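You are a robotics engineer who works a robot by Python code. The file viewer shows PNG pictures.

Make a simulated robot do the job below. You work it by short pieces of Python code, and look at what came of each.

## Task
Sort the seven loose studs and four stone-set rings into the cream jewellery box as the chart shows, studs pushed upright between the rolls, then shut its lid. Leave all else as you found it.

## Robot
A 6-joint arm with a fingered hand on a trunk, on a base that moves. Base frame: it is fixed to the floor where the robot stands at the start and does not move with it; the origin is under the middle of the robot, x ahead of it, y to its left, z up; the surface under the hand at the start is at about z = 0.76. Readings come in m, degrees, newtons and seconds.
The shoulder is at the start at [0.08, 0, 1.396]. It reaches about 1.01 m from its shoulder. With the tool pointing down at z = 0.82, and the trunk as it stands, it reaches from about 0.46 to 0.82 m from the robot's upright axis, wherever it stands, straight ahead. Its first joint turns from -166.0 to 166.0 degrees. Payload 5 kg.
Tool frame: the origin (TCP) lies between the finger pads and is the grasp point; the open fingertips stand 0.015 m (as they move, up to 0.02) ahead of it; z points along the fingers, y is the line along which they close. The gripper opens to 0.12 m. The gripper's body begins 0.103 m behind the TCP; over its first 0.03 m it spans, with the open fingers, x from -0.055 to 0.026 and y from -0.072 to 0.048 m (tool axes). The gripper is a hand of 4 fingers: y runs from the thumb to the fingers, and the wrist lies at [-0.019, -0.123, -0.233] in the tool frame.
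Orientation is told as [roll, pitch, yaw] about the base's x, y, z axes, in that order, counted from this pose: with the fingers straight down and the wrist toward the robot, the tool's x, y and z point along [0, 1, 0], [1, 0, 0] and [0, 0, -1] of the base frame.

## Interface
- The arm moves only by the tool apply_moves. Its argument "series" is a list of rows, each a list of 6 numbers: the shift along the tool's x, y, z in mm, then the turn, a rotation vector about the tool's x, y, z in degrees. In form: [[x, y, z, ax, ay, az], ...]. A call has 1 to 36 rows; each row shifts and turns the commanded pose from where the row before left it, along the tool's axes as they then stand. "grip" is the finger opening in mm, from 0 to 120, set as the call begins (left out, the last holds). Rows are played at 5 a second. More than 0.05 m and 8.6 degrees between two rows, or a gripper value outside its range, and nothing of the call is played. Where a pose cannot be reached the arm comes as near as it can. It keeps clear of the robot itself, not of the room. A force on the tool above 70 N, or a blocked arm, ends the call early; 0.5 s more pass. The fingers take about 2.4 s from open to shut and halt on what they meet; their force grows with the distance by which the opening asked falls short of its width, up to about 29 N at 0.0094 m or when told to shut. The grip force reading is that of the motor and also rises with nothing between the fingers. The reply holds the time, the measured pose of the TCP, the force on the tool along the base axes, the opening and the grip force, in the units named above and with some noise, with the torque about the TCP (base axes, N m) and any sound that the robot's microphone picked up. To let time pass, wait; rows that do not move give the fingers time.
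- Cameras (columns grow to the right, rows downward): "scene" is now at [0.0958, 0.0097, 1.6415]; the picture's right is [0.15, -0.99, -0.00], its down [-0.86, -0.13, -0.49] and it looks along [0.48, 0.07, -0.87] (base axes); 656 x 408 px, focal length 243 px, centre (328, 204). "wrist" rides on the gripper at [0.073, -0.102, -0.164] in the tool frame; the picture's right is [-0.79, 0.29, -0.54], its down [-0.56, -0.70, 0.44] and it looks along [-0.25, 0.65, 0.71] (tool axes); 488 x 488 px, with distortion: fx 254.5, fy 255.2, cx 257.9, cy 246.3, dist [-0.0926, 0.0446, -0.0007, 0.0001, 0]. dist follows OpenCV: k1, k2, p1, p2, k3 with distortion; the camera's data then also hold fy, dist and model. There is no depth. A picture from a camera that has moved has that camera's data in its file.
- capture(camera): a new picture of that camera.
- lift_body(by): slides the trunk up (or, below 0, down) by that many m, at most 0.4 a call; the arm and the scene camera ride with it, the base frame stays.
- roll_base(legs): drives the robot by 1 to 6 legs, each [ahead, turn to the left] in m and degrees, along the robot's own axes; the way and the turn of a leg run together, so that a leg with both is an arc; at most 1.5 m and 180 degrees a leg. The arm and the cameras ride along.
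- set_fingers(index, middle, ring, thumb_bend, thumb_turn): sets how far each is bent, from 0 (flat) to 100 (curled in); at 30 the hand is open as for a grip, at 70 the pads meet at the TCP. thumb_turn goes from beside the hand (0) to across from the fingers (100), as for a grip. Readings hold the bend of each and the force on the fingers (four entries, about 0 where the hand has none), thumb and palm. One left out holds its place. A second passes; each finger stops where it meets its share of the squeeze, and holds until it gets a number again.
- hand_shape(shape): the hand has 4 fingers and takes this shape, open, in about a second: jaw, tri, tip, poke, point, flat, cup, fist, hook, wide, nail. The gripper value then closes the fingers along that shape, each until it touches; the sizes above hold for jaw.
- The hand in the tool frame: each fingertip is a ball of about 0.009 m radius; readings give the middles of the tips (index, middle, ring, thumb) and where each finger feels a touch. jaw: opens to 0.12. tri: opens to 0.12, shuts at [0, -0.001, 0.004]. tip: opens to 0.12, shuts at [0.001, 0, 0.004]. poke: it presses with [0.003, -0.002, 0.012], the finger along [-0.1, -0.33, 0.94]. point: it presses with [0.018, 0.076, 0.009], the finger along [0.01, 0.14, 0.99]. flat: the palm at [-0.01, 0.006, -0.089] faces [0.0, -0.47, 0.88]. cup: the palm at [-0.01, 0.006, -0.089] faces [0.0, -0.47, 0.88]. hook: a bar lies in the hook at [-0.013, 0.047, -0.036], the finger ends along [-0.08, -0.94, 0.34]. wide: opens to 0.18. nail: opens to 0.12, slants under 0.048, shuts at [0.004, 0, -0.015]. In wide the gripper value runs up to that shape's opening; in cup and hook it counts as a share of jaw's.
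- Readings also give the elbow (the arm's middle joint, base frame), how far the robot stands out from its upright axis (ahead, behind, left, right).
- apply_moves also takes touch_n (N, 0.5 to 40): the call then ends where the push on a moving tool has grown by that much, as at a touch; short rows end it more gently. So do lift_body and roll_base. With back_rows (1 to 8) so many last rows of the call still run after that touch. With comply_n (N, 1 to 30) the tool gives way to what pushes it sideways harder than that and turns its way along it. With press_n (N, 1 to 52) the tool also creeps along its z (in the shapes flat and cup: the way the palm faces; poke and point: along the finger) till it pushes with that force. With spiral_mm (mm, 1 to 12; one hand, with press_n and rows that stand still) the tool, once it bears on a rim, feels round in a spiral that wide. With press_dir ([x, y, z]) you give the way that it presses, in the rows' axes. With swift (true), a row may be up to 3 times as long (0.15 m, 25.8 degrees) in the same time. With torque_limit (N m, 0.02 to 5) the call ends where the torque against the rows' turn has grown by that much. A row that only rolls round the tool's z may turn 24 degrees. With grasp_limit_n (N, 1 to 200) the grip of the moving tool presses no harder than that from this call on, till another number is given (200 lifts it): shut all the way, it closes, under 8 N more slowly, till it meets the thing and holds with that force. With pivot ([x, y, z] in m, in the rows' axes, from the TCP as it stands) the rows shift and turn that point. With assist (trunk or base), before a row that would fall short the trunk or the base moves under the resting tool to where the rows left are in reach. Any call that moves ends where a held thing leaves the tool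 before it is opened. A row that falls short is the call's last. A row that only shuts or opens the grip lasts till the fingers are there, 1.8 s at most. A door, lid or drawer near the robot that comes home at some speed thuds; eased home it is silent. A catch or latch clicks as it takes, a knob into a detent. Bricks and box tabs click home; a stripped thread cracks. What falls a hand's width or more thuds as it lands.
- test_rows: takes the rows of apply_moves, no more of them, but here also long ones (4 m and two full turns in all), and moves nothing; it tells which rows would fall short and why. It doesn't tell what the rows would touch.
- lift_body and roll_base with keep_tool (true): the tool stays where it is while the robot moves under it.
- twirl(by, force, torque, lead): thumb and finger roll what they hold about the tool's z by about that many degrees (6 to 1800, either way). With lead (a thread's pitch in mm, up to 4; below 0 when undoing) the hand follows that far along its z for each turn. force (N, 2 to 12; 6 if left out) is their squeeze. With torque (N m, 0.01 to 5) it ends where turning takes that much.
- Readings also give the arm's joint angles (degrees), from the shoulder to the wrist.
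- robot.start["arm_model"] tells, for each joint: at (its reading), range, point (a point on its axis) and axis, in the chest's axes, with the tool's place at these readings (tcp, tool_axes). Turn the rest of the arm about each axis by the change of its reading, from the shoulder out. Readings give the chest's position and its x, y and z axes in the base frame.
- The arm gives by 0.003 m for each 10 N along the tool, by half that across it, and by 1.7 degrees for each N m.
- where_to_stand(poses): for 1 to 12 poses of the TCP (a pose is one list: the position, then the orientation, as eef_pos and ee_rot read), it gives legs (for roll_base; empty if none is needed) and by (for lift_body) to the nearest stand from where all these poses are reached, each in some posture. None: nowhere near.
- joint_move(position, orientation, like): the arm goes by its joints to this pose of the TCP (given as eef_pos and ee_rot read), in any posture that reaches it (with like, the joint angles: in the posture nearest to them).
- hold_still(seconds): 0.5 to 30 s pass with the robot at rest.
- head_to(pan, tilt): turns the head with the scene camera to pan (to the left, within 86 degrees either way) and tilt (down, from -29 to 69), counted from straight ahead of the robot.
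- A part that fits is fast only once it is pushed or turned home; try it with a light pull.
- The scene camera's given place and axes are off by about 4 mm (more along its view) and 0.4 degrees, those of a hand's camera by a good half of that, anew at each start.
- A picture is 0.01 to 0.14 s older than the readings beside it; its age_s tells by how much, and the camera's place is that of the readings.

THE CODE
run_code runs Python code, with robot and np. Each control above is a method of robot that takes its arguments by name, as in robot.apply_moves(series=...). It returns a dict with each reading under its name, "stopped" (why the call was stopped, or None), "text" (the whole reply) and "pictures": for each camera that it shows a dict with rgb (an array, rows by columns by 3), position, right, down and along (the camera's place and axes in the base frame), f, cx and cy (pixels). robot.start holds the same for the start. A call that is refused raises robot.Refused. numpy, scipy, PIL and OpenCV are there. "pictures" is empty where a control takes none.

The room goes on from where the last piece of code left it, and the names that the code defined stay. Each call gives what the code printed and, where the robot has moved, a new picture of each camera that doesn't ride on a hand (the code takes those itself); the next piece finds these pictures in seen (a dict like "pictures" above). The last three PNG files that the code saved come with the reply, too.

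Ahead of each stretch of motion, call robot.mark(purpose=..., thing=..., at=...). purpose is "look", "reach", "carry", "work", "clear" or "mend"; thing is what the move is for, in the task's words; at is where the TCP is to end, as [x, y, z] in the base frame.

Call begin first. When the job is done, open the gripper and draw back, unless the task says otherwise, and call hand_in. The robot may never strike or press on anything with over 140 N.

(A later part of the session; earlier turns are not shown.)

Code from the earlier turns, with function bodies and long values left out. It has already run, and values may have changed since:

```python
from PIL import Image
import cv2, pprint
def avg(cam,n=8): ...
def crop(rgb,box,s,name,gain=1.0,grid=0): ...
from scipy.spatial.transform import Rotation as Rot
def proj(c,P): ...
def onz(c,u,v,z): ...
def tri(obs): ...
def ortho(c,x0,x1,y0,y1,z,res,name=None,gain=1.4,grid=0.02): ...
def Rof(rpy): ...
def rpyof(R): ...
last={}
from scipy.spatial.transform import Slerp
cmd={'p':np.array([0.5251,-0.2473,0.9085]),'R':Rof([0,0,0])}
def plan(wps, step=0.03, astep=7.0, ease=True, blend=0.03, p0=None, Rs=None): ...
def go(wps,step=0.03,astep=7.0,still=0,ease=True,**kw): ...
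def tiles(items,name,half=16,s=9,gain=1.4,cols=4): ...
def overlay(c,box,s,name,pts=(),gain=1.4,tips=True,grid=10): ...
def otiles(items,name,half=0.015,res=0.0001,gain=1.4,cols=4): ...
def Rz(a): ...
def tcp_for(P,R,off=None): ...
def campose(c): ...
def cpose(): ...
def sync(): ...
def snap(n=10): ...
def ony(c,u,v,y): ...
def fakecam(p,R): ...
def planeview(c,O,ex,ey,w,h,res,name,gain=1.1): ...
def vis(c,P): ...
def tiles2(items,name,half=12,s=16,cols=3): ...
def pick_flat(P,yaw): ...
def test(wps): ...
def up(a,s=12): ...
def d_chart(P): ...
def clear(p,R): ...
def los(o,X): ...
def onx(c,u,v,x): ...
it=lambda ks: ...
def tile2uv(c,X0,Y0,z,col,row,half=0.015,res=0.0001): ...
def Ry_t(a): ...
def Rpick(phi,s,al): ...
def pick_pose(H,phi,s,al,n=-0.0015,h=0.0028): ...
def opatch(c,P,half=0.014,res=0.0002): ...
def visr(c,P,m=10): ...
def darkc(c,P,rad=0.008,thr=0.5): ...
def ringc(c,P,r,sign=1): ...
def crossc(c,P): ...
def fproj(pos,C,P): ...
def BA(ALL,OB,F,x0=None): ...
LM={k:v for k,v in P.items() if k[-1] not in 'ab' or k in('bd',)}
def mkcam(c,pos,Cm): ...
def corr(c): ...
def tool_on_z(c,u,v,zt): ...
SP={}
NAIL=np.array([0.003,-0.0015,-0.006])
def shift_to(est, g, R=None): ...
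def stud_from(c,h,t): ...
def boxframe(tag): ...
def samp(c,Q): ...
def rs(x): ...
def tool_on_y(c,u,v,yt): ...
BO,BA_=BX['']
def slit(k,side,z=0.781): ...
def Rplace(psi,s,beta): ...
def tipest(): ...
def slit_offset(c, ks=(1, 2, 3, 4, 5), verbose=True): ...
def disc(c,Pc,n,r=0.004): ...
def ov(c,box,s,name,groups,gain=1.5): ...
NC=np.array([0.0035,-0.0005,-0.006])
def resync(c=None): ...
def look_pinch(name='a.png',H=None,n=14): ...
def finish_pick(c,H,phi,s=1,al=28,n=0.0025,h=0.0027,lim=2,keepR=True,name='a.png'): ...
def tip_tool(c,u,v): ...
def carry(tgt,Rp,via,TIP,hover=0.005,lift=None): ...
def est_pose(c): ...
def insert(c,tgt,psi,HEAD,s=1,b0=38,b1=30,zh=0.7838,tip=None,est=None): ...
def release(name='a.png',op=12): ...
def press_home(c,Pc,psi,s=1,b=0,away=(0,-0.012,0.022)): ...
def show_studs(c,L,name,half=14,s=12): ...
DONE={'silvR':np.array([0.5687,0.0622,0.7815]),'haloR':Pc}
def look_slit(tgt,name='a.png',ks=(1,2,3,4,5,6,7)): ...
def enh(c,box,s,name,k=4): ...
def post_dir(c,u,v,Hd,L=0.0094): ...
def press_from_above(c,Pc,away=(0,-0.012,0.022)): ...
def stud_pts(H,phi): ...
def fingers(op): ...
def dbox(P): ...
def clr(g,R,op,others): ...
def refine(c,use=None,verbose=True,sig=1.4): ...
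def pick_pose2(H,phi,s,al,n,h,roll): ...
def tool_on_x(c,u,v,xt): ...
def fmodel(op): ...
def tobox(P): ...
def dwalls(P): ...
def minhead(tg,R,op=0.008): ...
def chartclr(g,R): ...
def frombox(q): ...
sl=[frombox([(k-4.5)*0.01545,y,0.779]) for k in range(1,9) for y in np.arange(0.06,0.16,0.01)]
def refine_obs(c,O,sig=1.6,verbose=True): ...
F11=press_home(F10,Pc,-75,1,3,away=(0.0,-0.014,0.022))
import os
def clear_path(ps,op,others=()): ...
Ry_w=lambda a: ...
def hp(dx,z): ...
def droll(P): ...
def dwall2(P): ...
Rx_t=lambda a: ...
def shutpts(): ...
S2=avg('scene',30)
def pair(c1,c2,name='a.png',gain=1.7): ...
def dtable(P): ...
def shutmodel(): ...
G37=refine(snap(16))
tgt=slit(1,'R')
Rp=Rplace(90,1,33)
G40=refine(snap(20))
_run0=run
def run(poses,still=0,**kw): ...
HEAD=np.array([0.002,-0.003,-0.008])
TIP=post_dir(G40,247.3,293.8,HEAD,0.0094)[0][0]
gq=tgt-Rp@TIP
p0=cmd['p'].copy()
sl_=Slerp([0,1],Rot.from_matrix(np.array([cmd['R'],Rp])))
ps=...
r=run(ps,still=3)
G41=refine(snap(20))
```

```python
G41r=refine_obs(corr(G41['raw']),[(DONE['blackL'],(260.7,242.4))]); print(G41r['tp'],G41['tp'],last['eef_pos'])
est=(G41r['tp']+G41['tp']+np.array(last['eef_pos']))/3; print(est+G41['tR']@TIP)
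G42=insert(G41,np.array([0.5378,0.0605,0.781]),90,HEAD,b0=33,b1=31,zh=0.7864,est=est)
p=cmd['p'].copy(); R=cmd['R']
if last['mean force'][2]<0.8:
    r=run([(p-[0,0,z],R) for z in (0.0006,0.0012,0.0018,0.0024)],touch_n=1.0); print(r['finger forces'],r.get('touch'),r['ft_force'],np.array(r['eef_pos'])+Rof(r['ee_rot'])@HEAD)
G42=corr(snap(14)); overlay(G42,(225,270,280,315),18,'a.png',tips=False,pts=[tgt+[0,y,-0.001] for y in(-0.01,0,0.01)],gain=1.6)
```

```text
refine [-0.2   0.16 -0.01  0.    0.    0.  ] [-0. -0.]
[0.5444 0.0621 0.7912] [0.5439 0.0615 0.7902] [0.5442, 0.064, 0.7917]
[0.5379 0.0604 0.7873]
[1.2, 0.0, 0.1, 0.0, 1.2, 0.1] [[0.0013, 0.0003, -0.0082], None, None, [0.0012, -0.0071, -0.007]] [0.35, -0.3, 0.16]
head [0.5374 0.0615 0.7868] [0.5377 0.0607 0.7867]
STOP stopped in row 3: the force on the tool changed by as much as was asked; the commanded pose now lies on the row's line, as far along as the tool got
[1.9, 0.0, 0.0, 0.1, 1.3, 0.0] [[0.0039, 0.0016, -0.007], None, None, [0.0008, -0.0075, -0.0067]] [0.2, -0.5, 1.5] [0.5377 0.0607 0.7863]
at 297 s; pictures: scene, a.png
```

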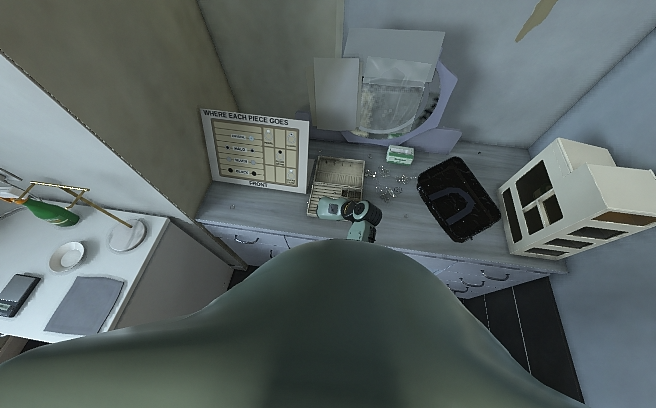

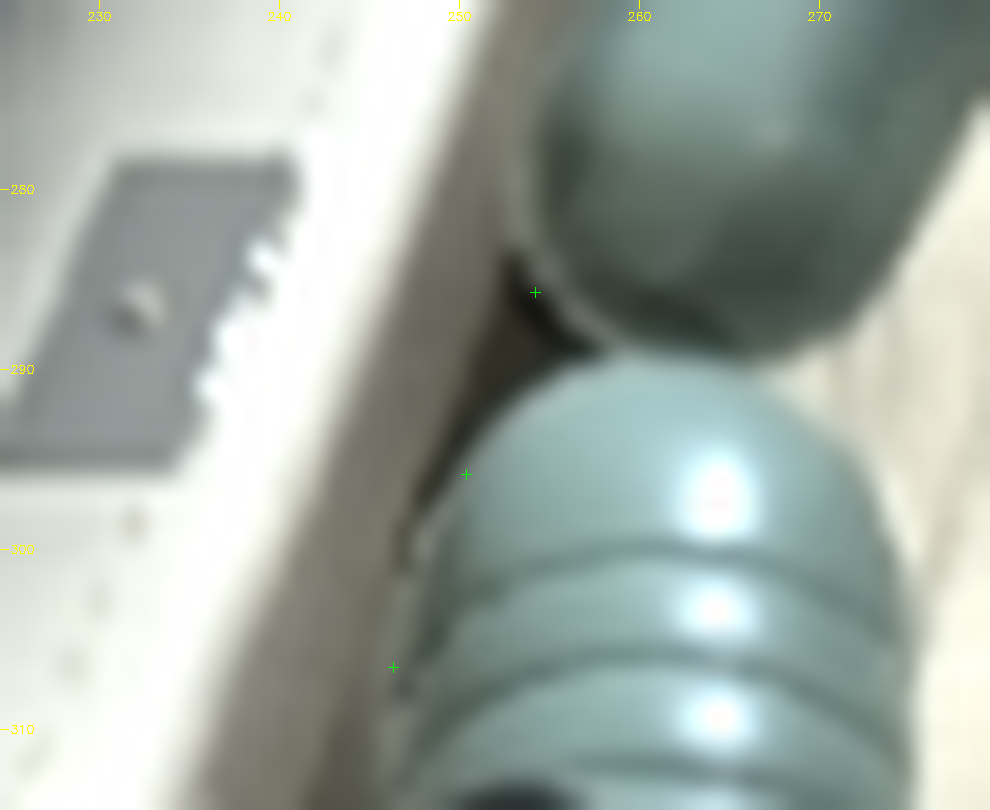

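```python
robot.mark(purpose='clear',thing='black stud',at=[float(v) for v in cmd['p']+[0,0,0.001]])
G43=release('a.png',op=12)
```

```text
0.0126 [0.0, 0.0, 0.1, 0.1, 0.1, 0.0]
at 299 s; pictures: scene, a.png
```

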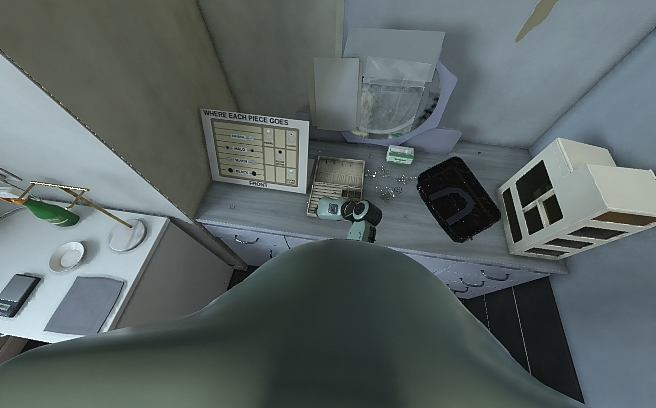

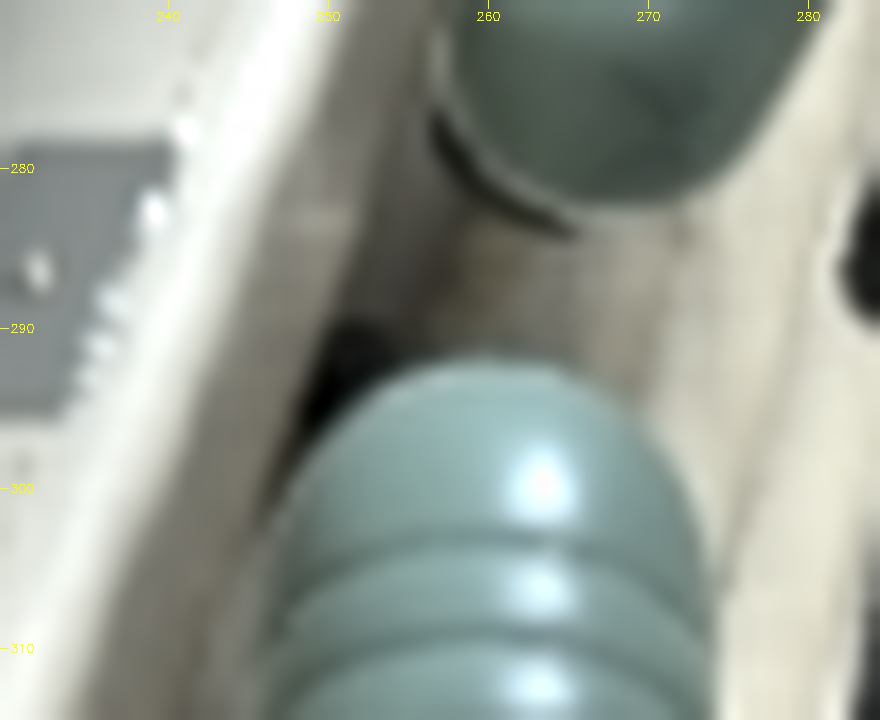

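```python
Pc=onx(G43,251.6,293.8,0.5378); print(Pc); Pc=np.array([0.5378,0.061,0.7815])
robot.mark(purpose='work',thing='black stud',at=[float(v) for v in Pc-Rplace(88,1,4)@NC])
G44=press_home(G43,Pc,88,1,4,away=(0.014,0.012,0.020))
show_studs(G44,list(DONE.values())+[Pc],'a.png',half=12,s=10)
crop(G44['rgb'],(170,170,330,370),5,'b.png',1.3,10)
```

```text
[0.5378 0.0629 0.7811]
STOP stopped in row 6: the force on the tool changed by as much as was asked; the commanded pose now lies on the row's line, as far along as the tool got
[0.3, 0.1, 0.9] [0.0, 0.0, 0.1, 0.0, 0.0, 0.0]
nail at [0.5372 0.0602 0.781 ] [0.5372 0.0621 0.7818]
refine ['c00', 'c01', 'c10', 'c11'] [-0.35 -0.69 -0.23 -0.    0.01  0.01] [ 0.1  0.2 -0.2  0.2  0.  -0.2  0.  -0.1]
at 305 s; pictures: scene, a.png, b.png
```

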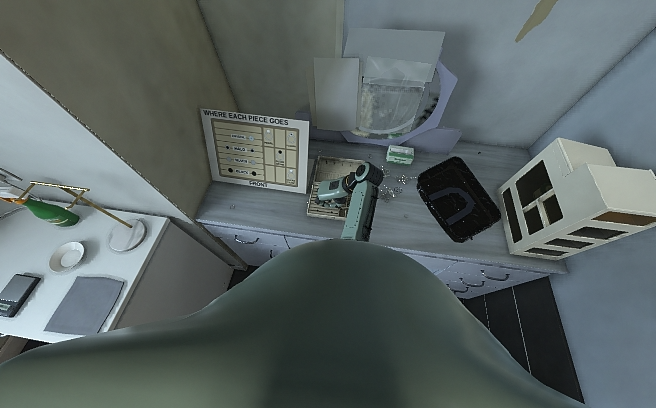

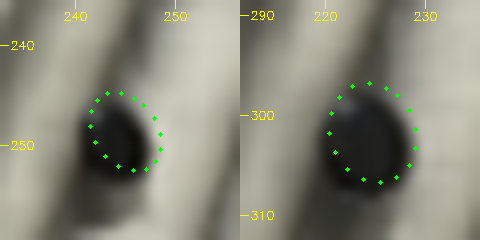

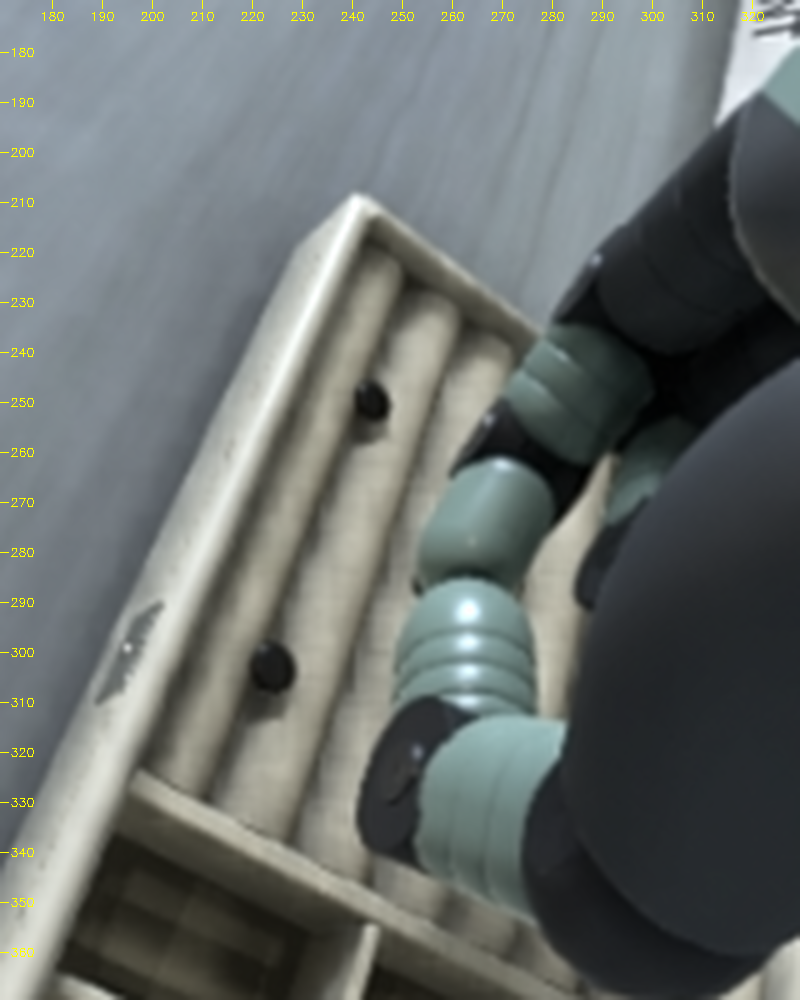

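```python
DONE['blackR']=np.array([0.5376,0.0605,0.7815])
ortho(G37,0.58,0.90,-0.20,0.20,0.762,0.0004,'a.png',1.3)
ortho(F11,0.58,0.90,-0.20,0.20,0.762,0.0004,'b.png',1.3)
```

```text
at 305 s; pictures: a.png, b.png
```

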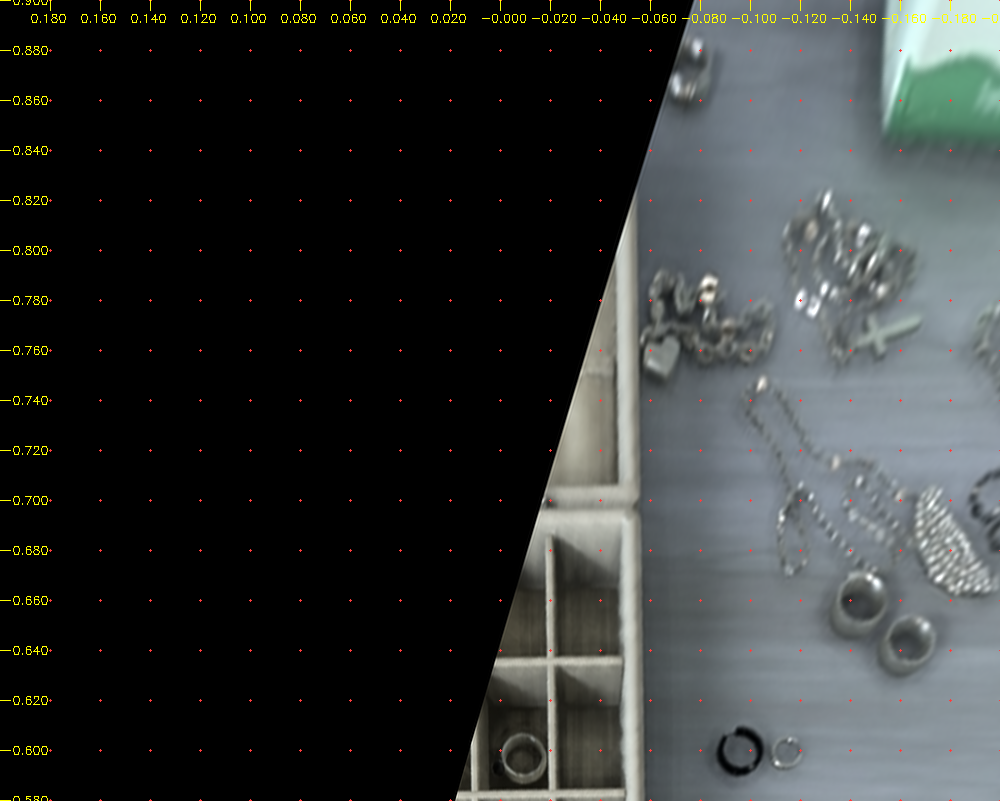

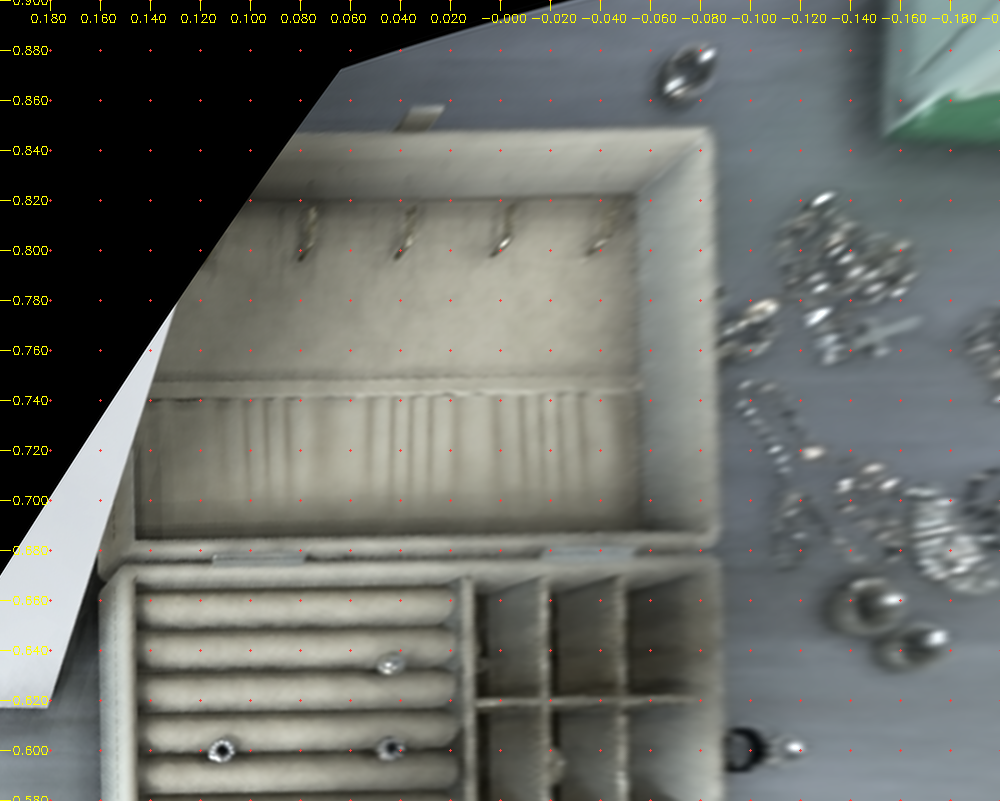

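```python
TIPC=np.array([0.004,-0.002,-0.0156])
Ra=Rplace(2,1,20); Rb_=Rplace(8,1,20)
ga=np.array([0.536,0.172,0.7785])-Ra@TIPC; gb=np.array([0.532,0.1445,0.7785])-Rb_@TIPC
psA=plan([(cmd['p']+[-0.004,0.03,0.006],Rplace(68,1,7)),(ga+[0,0.001,0.026],Rplace(8,1,18)),(ga,Ra)],step=0.025,astep=8)
Ps,Rs_=shutmodel()
def dsh(ps): return [round(float(min(dbox(p)-r for p,r in zip(g_+Ps@R_.T,Rs_)))*1000,1) for g_,R_ in ps]
print(dsh(psA),min(chartclr(g_,R_) for g_,R_ in psA),test(psA+[(gb,Rb_)]).split('\n')[0])
d=np.array([dbox(p)-r for p,r in zip(ga+Ps@Ra.T,Rs_)]); print((d*1000).round(0))
S=stud_pts(*SP['silv1']); print(min((np.linalg.norm(S-p,axis=1)-r).min() for p,r in zip(ga+Ps@Ra.T,Rs_)))
```

```text
[13.1, 14.9, 16.8, 16.7, 15.2, 13.7, 12.2, 10.7, 9.2, 9.3, 8.7, 3.8, 3.6] 0.04128084448557007 every row is in reach
[ 6.  6.  6.  6.  6.  6.  7.  7.  7.  7.  8.  9. 10. 12. 14. 15. 15. 21. 28. 35. 42. 49. 56. 64.  4.  4.  4.  4.  4.  4.  5.  8.  8. 11. 16. 21. 26.
 31. 37. 42. 43. 46. 50. 53. 57. 61. 65. 69. 15. 19. 24. 28. 33. 37. 15.  8.]
0.012117975236763816
at 305 s; pictures: scene
```

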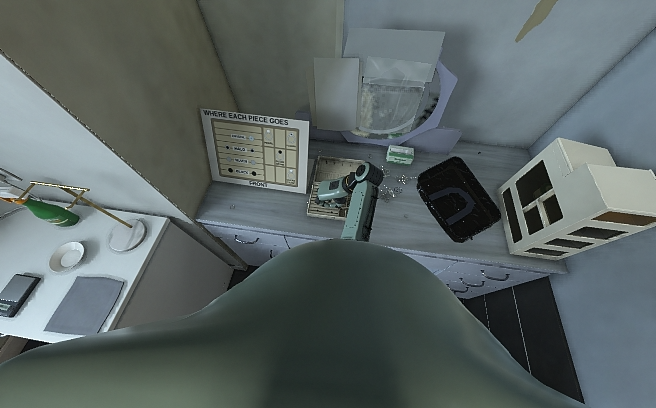

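```python
robot.mark(purpose='mend',thing='silver stud',at=[float(v) for v in gb])
r=run(psA,still=1); print(r['finger forces'],r['eef_pos'],ga)
off=cmd['p']-np.array(r['eef_pos']); print(off); off=np.clip(off,-0.003,0.003)*0.7
if max(r['finger forces'])<1:
    r=go([(gb+off,Rb_)],step=0.0045,astep=2,still=1); print(r['finger forces'],r['ft_force'],r.get('touch'),r['eef_pos'])
    r=go([(gb+off+[0.004,0.004,0.001],Rb_),(gb+off+[0.034,0.0075,0.002],Rb_)],step=0.012,still=3)
G45=corr(snap(24)); crop(G45['rgb'],(150,180,330,370),5,'a.png',1.3,10); print(r['finger forces'])
```

```text
[0.0, 0.1, 0.0, 0.0, 0.0, 0.1] [0.5401, 0.1646, 0.7656] [0.5383 0.163  0.7652]
[-0.0018 -0.0016 -0.0004]
[0.0, 0.0, 0.0, 0.0, 0.0, 0.1] [-0.4, -0.7, 0.3] None [0.5359, 0.1356, 0.7654]
[0.0, 0.1, 0.1, 0.0, 0.1, 0.0]
at 312 s; pictures: scene, a.png
```

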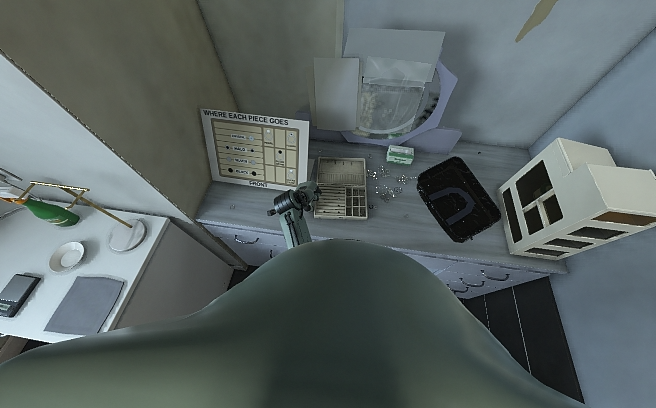

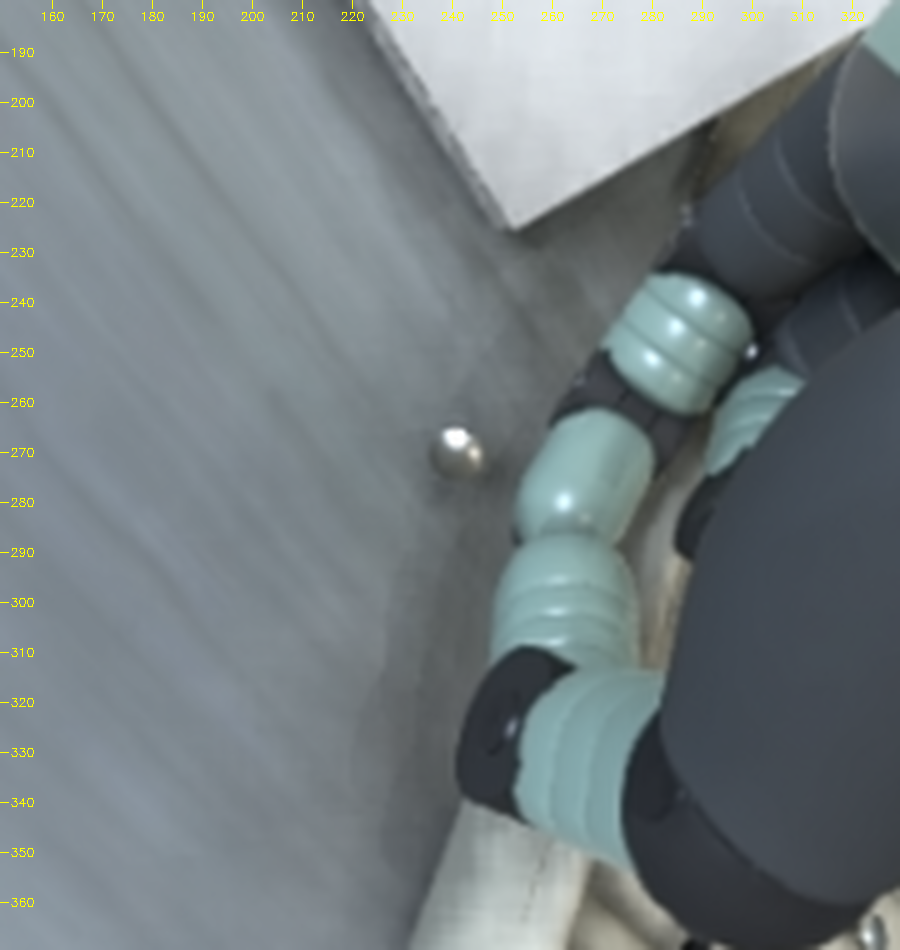

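```python
Hs=onz(G45,240.6,269.8,0.7637); print(Hs,G45['tp']+G45['tR']@TIPC,np.array(last['eef_pos'])+Rof(last['ee_rot'])@TIPC)
ortho(G45,0.48,0.70,0.08,0.24,0.761,0.00022,'a.png',1.6,0.01)
S4=avg('scene',30); a=ortho(S4,0.48,0.86,-0.12,0.22,0.785,0.0006,None,1.3); b=ortho(S2,0.48,0.86,-0.12,0.22,0.785,0.0006,None,1.3); Image.fromarray(np.hstack([b,a])).save('b.png')
```

```text
[0.5746 0.166  0.7637] [0.5644 0.1513 0.7797] [0.5648 0.1528 0.7795]
at 312 s; pictures: a.png, b.png
```

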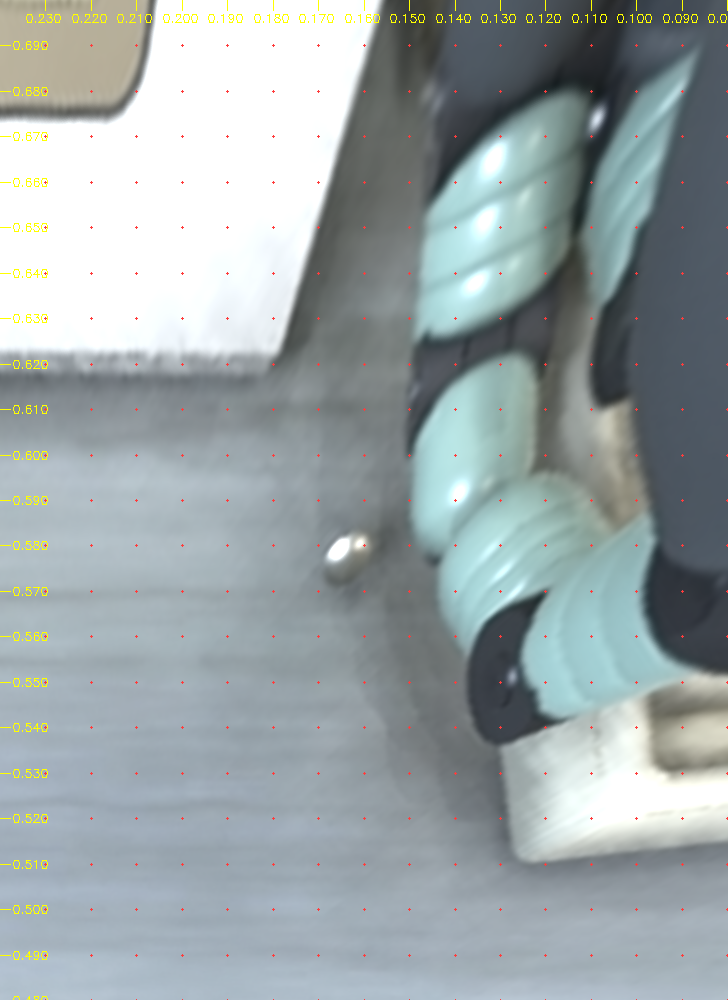

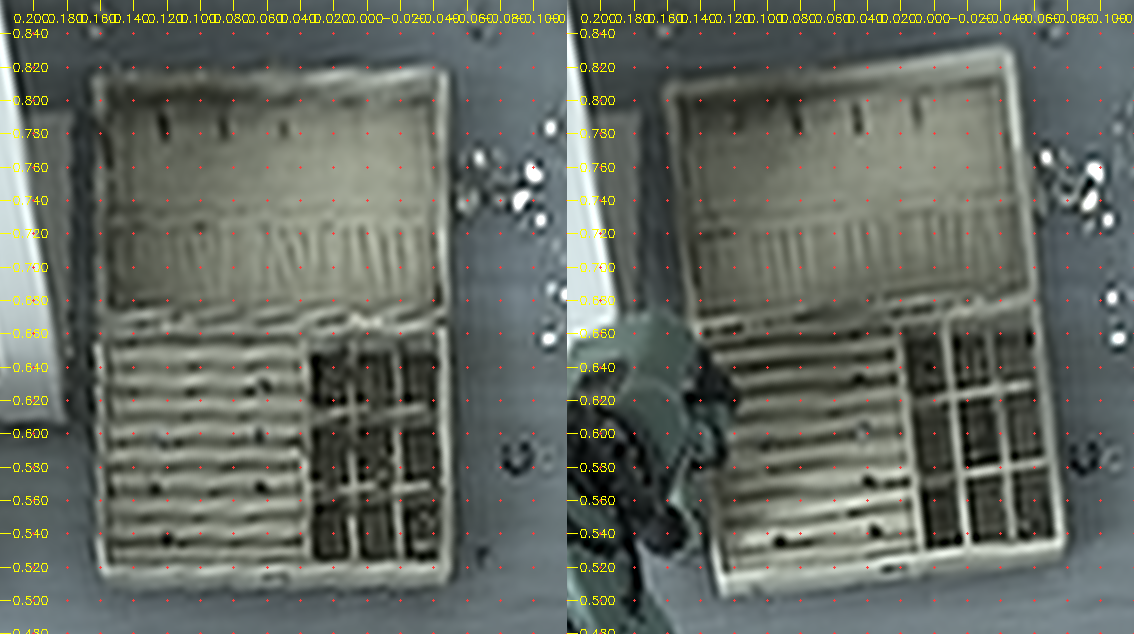

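```python
from scipy.optimize import minimize
def samp(c,P):
    uv=proj(c,P); g=cv2.GaussianBlur(np.asarray(c['rgb'],np.float32).mean(2),(0,0),0.7)
    from scipy.ndimage import map_coordinates
    return map_coordinates(g,[uv[:,1],uv[:,0]],order=1)
qx,qy=np.meshgrid(np.arange(-0.085,0.235,0.0015),np.arange(-0.052,0.10,0.0015)); Q=np.stack([qx.ravel(),qy.ravel()],1)
def place(o,a): 
    P=np.c_[Q,np.zeros(len(Q))]@Rz(a).T+o; P[:,2]=0.784; return P
ref=samp(S2,place(BO,BA_)); ref=(ref-ref.mean())/ref.std()
def cost(x):
    v=samp(S4,place(BO+np.array([x[0],x[1],0])/1000,BA_+x[2])); return -np.mean(ref*(v-v.mean())/v.std())
s=minimize(cost,[9,-21,5.5],method='Nelder-Mead',options=dict(xatol=0.02,fatol=1e-5,initial_simplex=np.array([[9,-21,5.5],[11,-21,5.5],[9,-23,5.5],[9,-21,6.5]]))); print(s.x,s.fun)
BO_old,BA_old=BO.copy(),BA_; DONE_old={k:v.copy() for k,v in DONE.items()}; LM_old={k:v.copy() for k,v in LM.items()}
def set_box(o,a):
    global BO,BA_,sl
    BO=np.array(o,float); BA_=float(a)
    mv=lambda P: BO+Rz(BA_-BA_old)@(P-BO_old)
    for k in DONE_old: DONE[k]=mv(DONE_old[k])
    for k in LM_old:
        if k[0]=='c': LM[k]=mv(LM_old[k])
    sl=[frombox([(k-4.5)*0.01545,y,0.779]) for k in range(1,9) for y in np.arange(0.06,0.16,0.01)]
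set_box(BO_old+np.array([s.x[0],s.x[1],0])/1000,BA_old+s.x[2]); print(BO,BA_,tobox(Hs[None]),frombox([-0.0765,0.167,0.76]))
for ph in(-30,-40,-50):
    g,R=pick_pose(Hs,ph,1,28,0.0024,0.0032); Pm,Rm=fmodel(0.016); d=np.array([dbox(p)-r for p,r in zip(g+Pm@R.T,Rm)])
    print(ph,round(d.min()*1000,1),d.argmin(),round(dbox(g+R@np.array([-0.036,0.027,-0.039]))*1000-10.5,1),round(chartclr(g,R),3),test([(g+[0,0,0.04],Rof([0,0,-60])),(g+[0,0,0.03],R),(g,R)]).split('\n')[0][:100])
```

```text
[ 11.3643 -21.9495   5.5984] -0.8024204969406128
[ 0.6043 -0.0299  0.7816] 6.4623067571311745 [[-0.0074  0.198   0.7637]] [0.5095 0.1274 0.76  ]
-30 -10.5 12 25.8 0.029 every row is in reach
-40 -5.9 14 35.3 0.024 would fall short: row 3 (row 3: joint 6 at its end (1 is at the shoulder); short by 0.017 m and 0.0 
-50 1.9 14 44.4 0.019 would fall short: row 2, 3 (row 2: joint 6 at its end (1 is at the shoulder); short by 0.002 m and 8
at 312 s; pictures: scene
```

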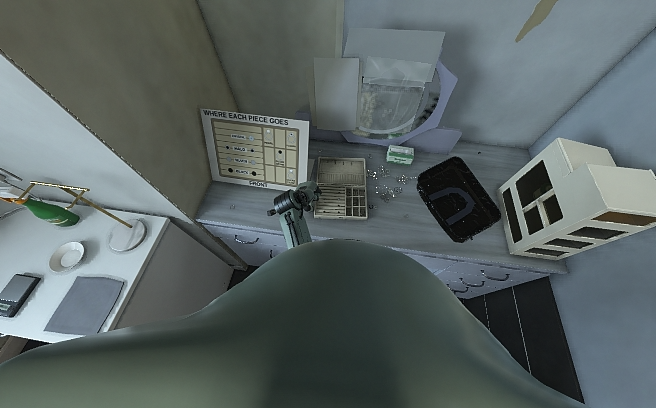

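```python
FC=np.array([0.0092,-0.002,-0.0072])   # the shut nails' front corners
est=est_pose(G45); off=cmd['p']-est; dR=cmd['R']@G45['tR'].T; print(off,est+G45['tR']@FC)
R=Rplace(9,1,20); zT=0.7603
C=np.array([0.5735,0.1548,0.0]); 
def pose_at(C,psi,z): 
    R=Rplace(psi,1,20); g=C-R@FC; g[2]=z; return g,R
ps=[pose_at(C+[-0.004,-0.0005,0],9,zT+0.005),pose_at(C,9,zT+0.0025),pose_at(C,9,zT+0.0005)]
psi=9.; ps2=[]
for ds,dpsi in[(2.5,0),(4,0),(5,1),(6,4),(6,6),(6,6),(6,6),(6,5),(6,4),(6,2),(6,0),(6,0),(5,0),(3,0)]:
    a=np.radians(psi+dpsi/2+90); C=C+ds/1000*np.array([np.cos(a),np.sin(a),0]); psi+=dpsi; ps2.append(pose_at(C,psi,zT))
print(C,psi,[round(chartclr(g_,R_)*1000) for g_,R_ in ps+ps2],dsh(ps+ps2),test(ps+ps2).split('\n')[0])
S=stud_pts(Hs,-40); print([round(min((np.linalg.norm(S-p,axis=1)-r).min() for p,r in zip(g_+Ps@R_.T,Rs_))*1000,1) for g_,R_ in ps])
```

```text
[ 0.0002 -0.0011  0.0006] [0.5643 0.154  0.7699]
[0.5386 0.2172 0.    ] 43.0 [19, 15, 14, 13, 11, 11, 12, 15, 20, 25, 30, 35, 39, 43, 46, 49, 51] [6.9, 6.8, 6.5, 7.7, 10.0, 10.0, 12.2, 17.7, 25.0, 28.5, 31.2, 34.1, 37.9, 42.7, 47.5, 51.5, 53.9] every row is in reach
[np.float64(5.5), np.float64(4.9), np.float64(3.8)]
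at 312 s; pictures: scene
```

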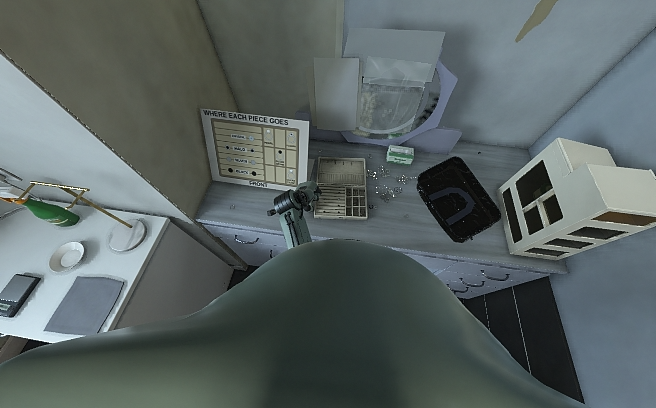

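```python
robot.mark(purpose='mend',thing='silver stud',at=[float(v) for v in ps2[-1][0]])
r=run([(g_+off,dR@R_) for g_,R_ in ps],still=1); print(r['finger forces'],r.get('touch'),r['ft_force'],r['eef_pos'])
if max(r['finger forces'])<2.5:
    r=run([(g_+off,dR@R_) for g_,R_ in ps2],still=1); print(r['finger forces'],r.get('touch'),r['ft_force'],r['eef_pos'])
G46=corr(snap(20)); crop(G46['rgb'],(215,260,295,320),12,'a.png',1.6,10)
```

```text
[0.1, 0.0, 0.0, 0.1, 0.2, 0.0] None [0.7, 1.4, 0.4] [0.5774, 0.1439, 0.7608]
[1.8, 0.0, 0.0, 0.0, 0.9, 0.0] [[0.0078, 0.0001, -0.0084], None, None, [0.0082, -0.0019, -0.0086]] [-0.1, 0.1, -0.3] [0.5491, 0.2098, 0.7604]
at 316 s; pictures: scene, a.png
```

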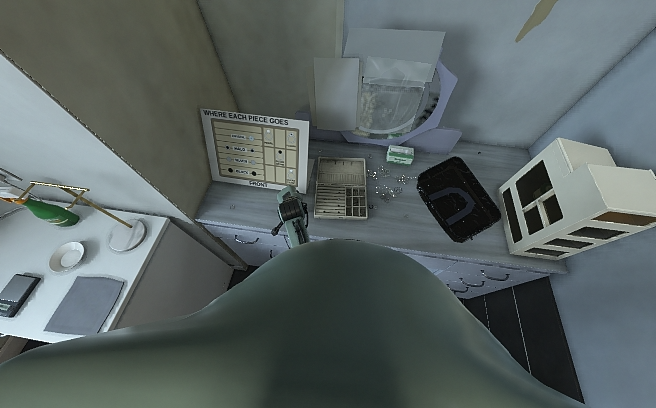

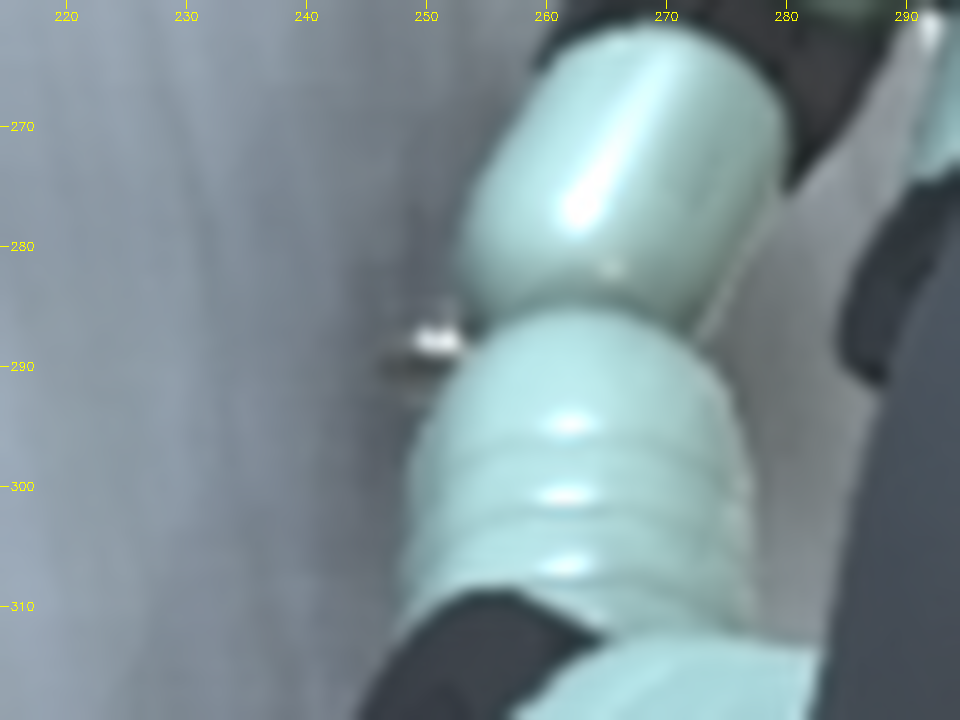

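```python
p=cmd['p'].copy(); Rc=cmd['R']; u=np.array([np.cos(np.radians(133)),np.sin(np.radians(133)),0])
r=run([(p+[0,0,0.0003],Rc)],still=2,grip=20); print(r['finger forces'])
Hg=G46['tp']+G46['tR']@np.array([0.0105,-0.001,-0.008]); Hg[2]=0.7637; print(Hg)
R=Rof([0,0,22])@Ry_t(10); u2=np.array([np.cos(np.radians(112)),np.sin(np.radians(112)),0]); N=Hg-0.016*u2+[0,0,0.012]; g=N-R@NAIL
robot.mark(purpose='reach',thing='silver stud',at=[float(v) for v in g])
ps=[(p-0.002*u+[0,0,0.003],Rc),(p-0.004*u+[0,0,0.009],Rc)]+plan([(g+off,R)],step=0.01,astep=8,p0=p-0.004*u+[0,0,0.009],Rs=Rc)
print(clear_path(ps,0.02).T,min(chartclr(g_,R_) for g_,R_ in ps))
r=run(ps,still=3)
G47=corr(snap(24)); overlay(G47,(205,265,285,325),14,'a.png',tips=False,pts=[Hg],gain=1.6)
```

```text
[0.0, 0.0, 0.0, 0.0, 0.1, 0.0]
[0.538  0.2176 0.7637]
[[  44.1   42.9   42.8   42.6   42.4   42.2   40.9   34.8   31.5]
 [1000.  1000.  1000.  1000.  1000.  1000.  1000.  1000.  1000. ]
 [   7.1   13.1   13.4   13.9   14.6   15.4   15.6   15.6   15.5]] 0.04093112684929984
at 320 s; pictures: scene, a.png
```

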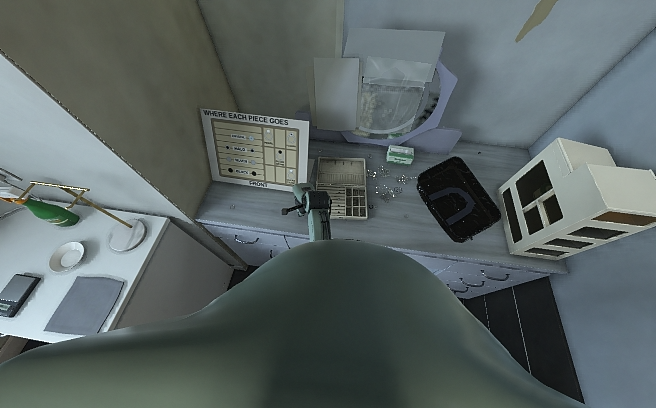

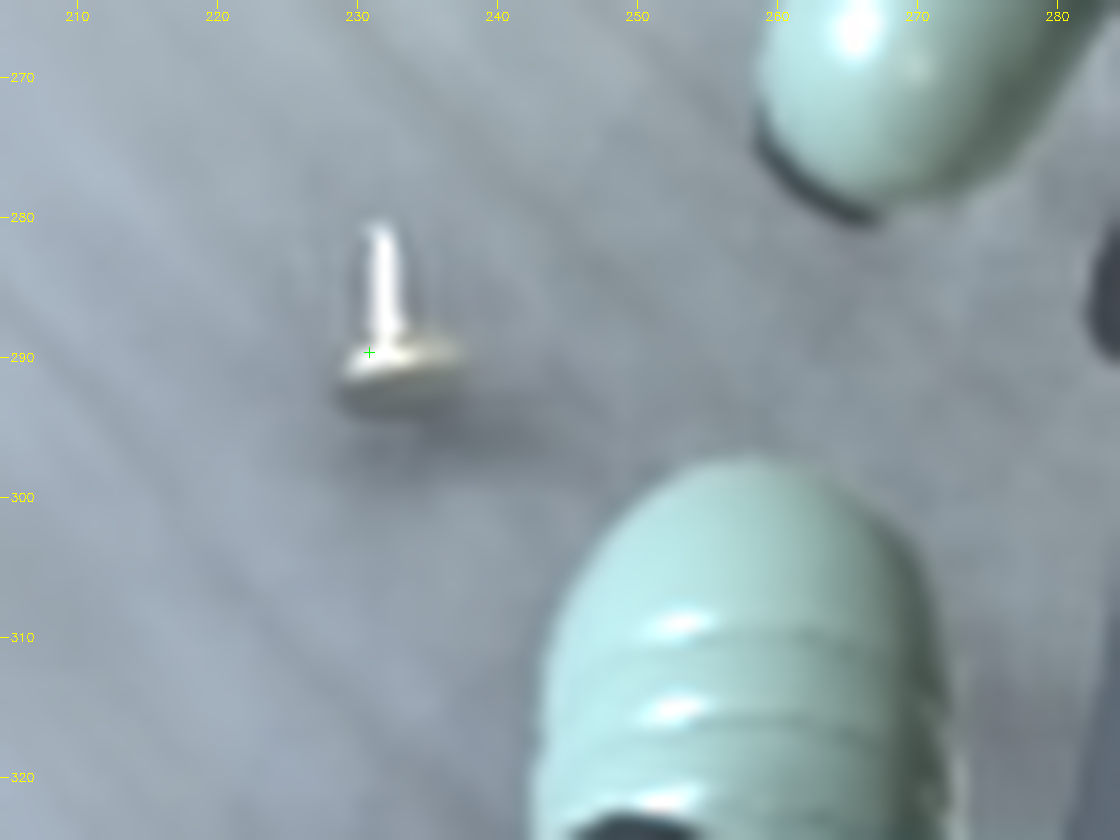

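```python
Hs,phs,Ls=stud_from(G47,(232.9,291.2),(231.6,280.3)); print(Hs,phs,Ls)
gP,RP=pick_pose(Hs,phs,1,28,0.0022,0.0032); off=cmd['p']-G47['tp']; off[2]=cmd['p'][2]-est_pose(G47)[2]; print(off)
ps=plan([(gP+off+[0,0,0.012],RP)],step=0.012,astep=8)+[(gP+off+[0,0,0.008],RP),(gP+off+[0,0,0.0052],RP)]
print(clear_path(ps,0.021,[stud_pts(Hs,phs)]).T,min(chartclr(g_,R_) for g_,R_ in ps)); t=test(ps); print(t.split('\n')[0])
if 'every' in t:
    robot.mark(purpose='reach',thing='silver stud',at=[float(v) for v in gP])
    r=run(ps,still=3,grip=22); print(r['finger forces'])
    G48=corr(snap(20)); ov(G48,(240,278,280,310),24,'a.png',[((0,255,0),stud_pts(Hs,phs))],1.8); crop(G48['rgb'],(240,278,280,310),24,'b.png',1.8,5)
    print(G48['tp']+G48['tR']@NAIL,np.array(last['eef_pos'])+Rof(last['ee_rot'])@NAIL)
```

```text
[0.5383 0.2155 0.7637] 43.825854147690755 0.011900492169394516
[-0.0002  0.0004 -0.    ]
[[30.3 28.5 26.7 25.3 24.5 23.4 22.  20.4 19.5 19.5 19.8 17.3 15.7]
 [19.8 18.1 16.1 14.4 13.3 12.9 13.2 12.6 12.7 13.4 14.  12.3 11.1]
 [15.3 14.9 14.4 13.9 13.6 13.3 13.1 12.9 12.8 12.8 12.8  8.8  6. ]] 0.040770946763729235
every row is in reach
[0.0, 0.1, 0.0, 0.0, 0.1, 0.0]
[0.542  0.217  0.7696] [0.5418 0.2173 0.7689]
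at 323 s; pictures: scene, a.png, b.png
```

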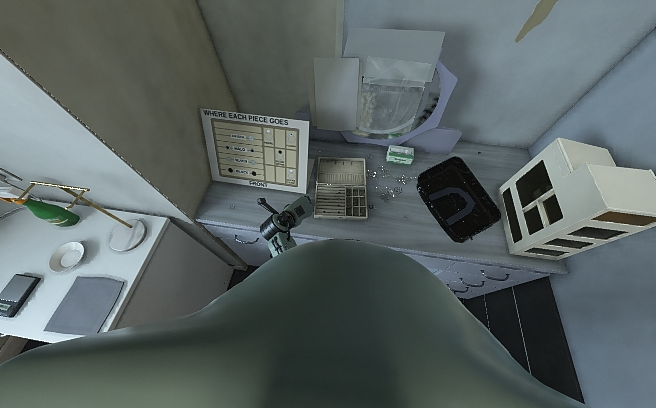

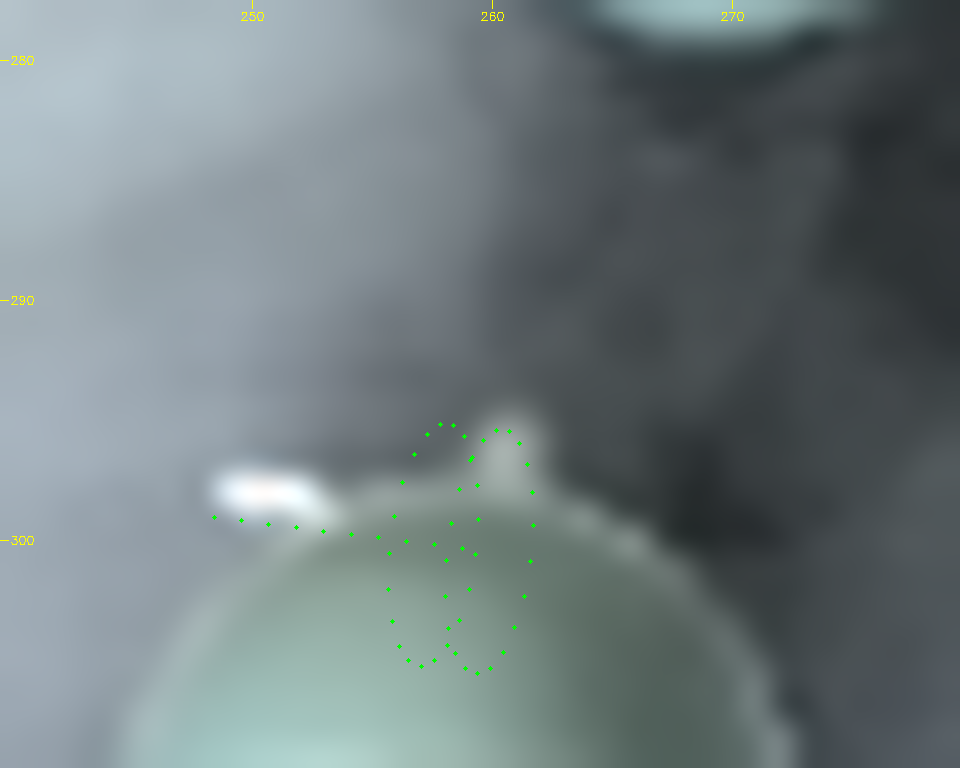

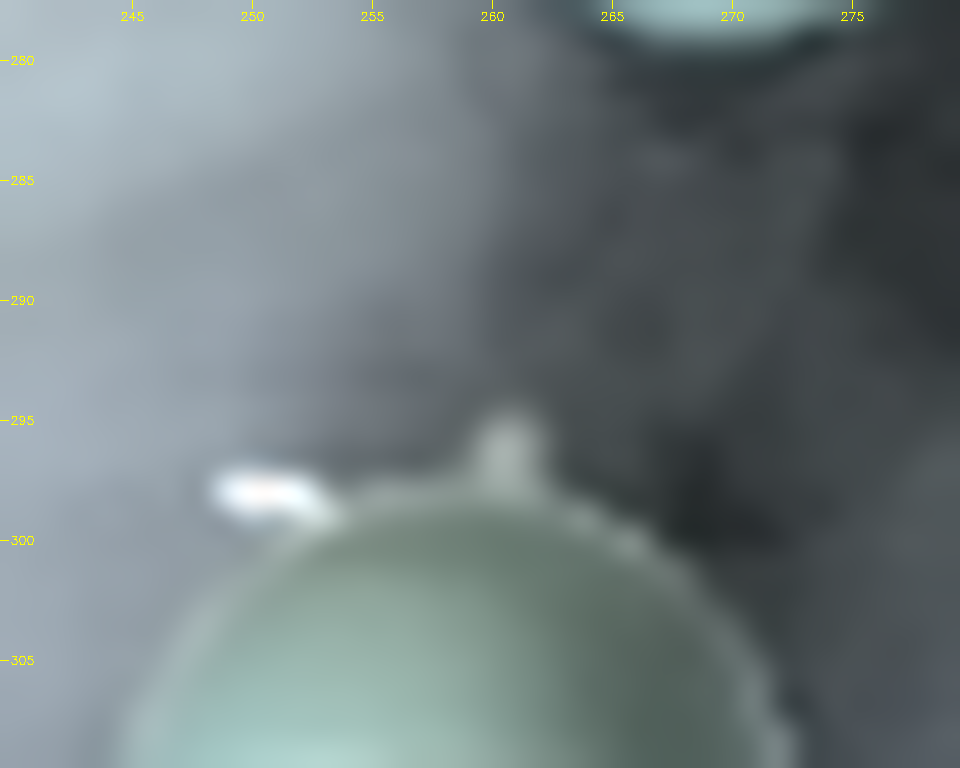

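```python
Hh,e1=tri([(G47,232.9,291.2),(G48,260.3,299.3)]); Tt,e2=tri([(G47,231.6,280.5),(G48,248.6,297.9)]); print(Hh,e1,Tt,e2,(Tt-Hh)*1000,np.linalg.norm(Tt-Hh))
print(stud_from(G48,(260.3,299.3),(248.6,297.9)))
for zt in(0.7604,0.762,0.764):
    a=onz(G47,231.6,280.5,zt)-onz(G47,232.9,291.2,0.7638); b=onz(G48,248.6,297.9,zt)-onz(G48,260.3,299.3,0.7638); print(zt,(a*1000).round(1),np.linalg.norm(a).round(4),(b*1000).round(1),np.linalg.norm(b).round(4))
T=[]
def stud_pts2(H,phi,el):
    u=np.array([np.cos(np.radians(phi)),np.sin(np.radians(phi)),0]); a=u*np.cos(np.radians(el))-np.array([0,0,np.sin(np.radians(el))]); w=np.cross([0,0,1.],u); v=np.cross(a,w)
    return np.array([H+0.004*(w*np.cos(t)+v*np.sin(t)) for t in np.arange(0,6.28,0.3)]+[H+a*l for l in np.arange(0,0.0098,0.0012)])
for el,ph in((21,44),(0,54)):
    ov(G47,(222,276,244,298),22,'t1.png',[((0,255,0),stud_pts2(onz(G47,232.9,291.0,0.7638),ph,el))],1.4); T.append(np.array(Image.open('t1.png')))
os.remove('t1.png'); Image.fromarray(np.hstack(T)).save('a.png')
```

```text
[0.537  0.2152 0.7666] [array([ 0.4, -0.2]), array([0. , 0.4])] [0.5427 0.2226 0.7662] [array([-0.1,  0.1]), array([-0. , -0.1])] [ 5.7398  7.4131 -0.3921] 0.009383637515174879
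(array([0.5386, 0.2139, 0.7637]), np.float64(45.15681858102438), np.float64(0.01007731963381457))
0.7604 [ 8.2  7.8 -3.4] 0.0118 [ 6.8  6.7 -3.4] 0.0101
0.762 [ 7.2  7.6 -1.8] 0.0106 [ 6.   7.3 -1.8] 0.0096
0.764 [5.9 7.4 0.2] 0.0095 [5.1 7.9 0.2] 0.0094
at 323 s; pictures: a.png
```

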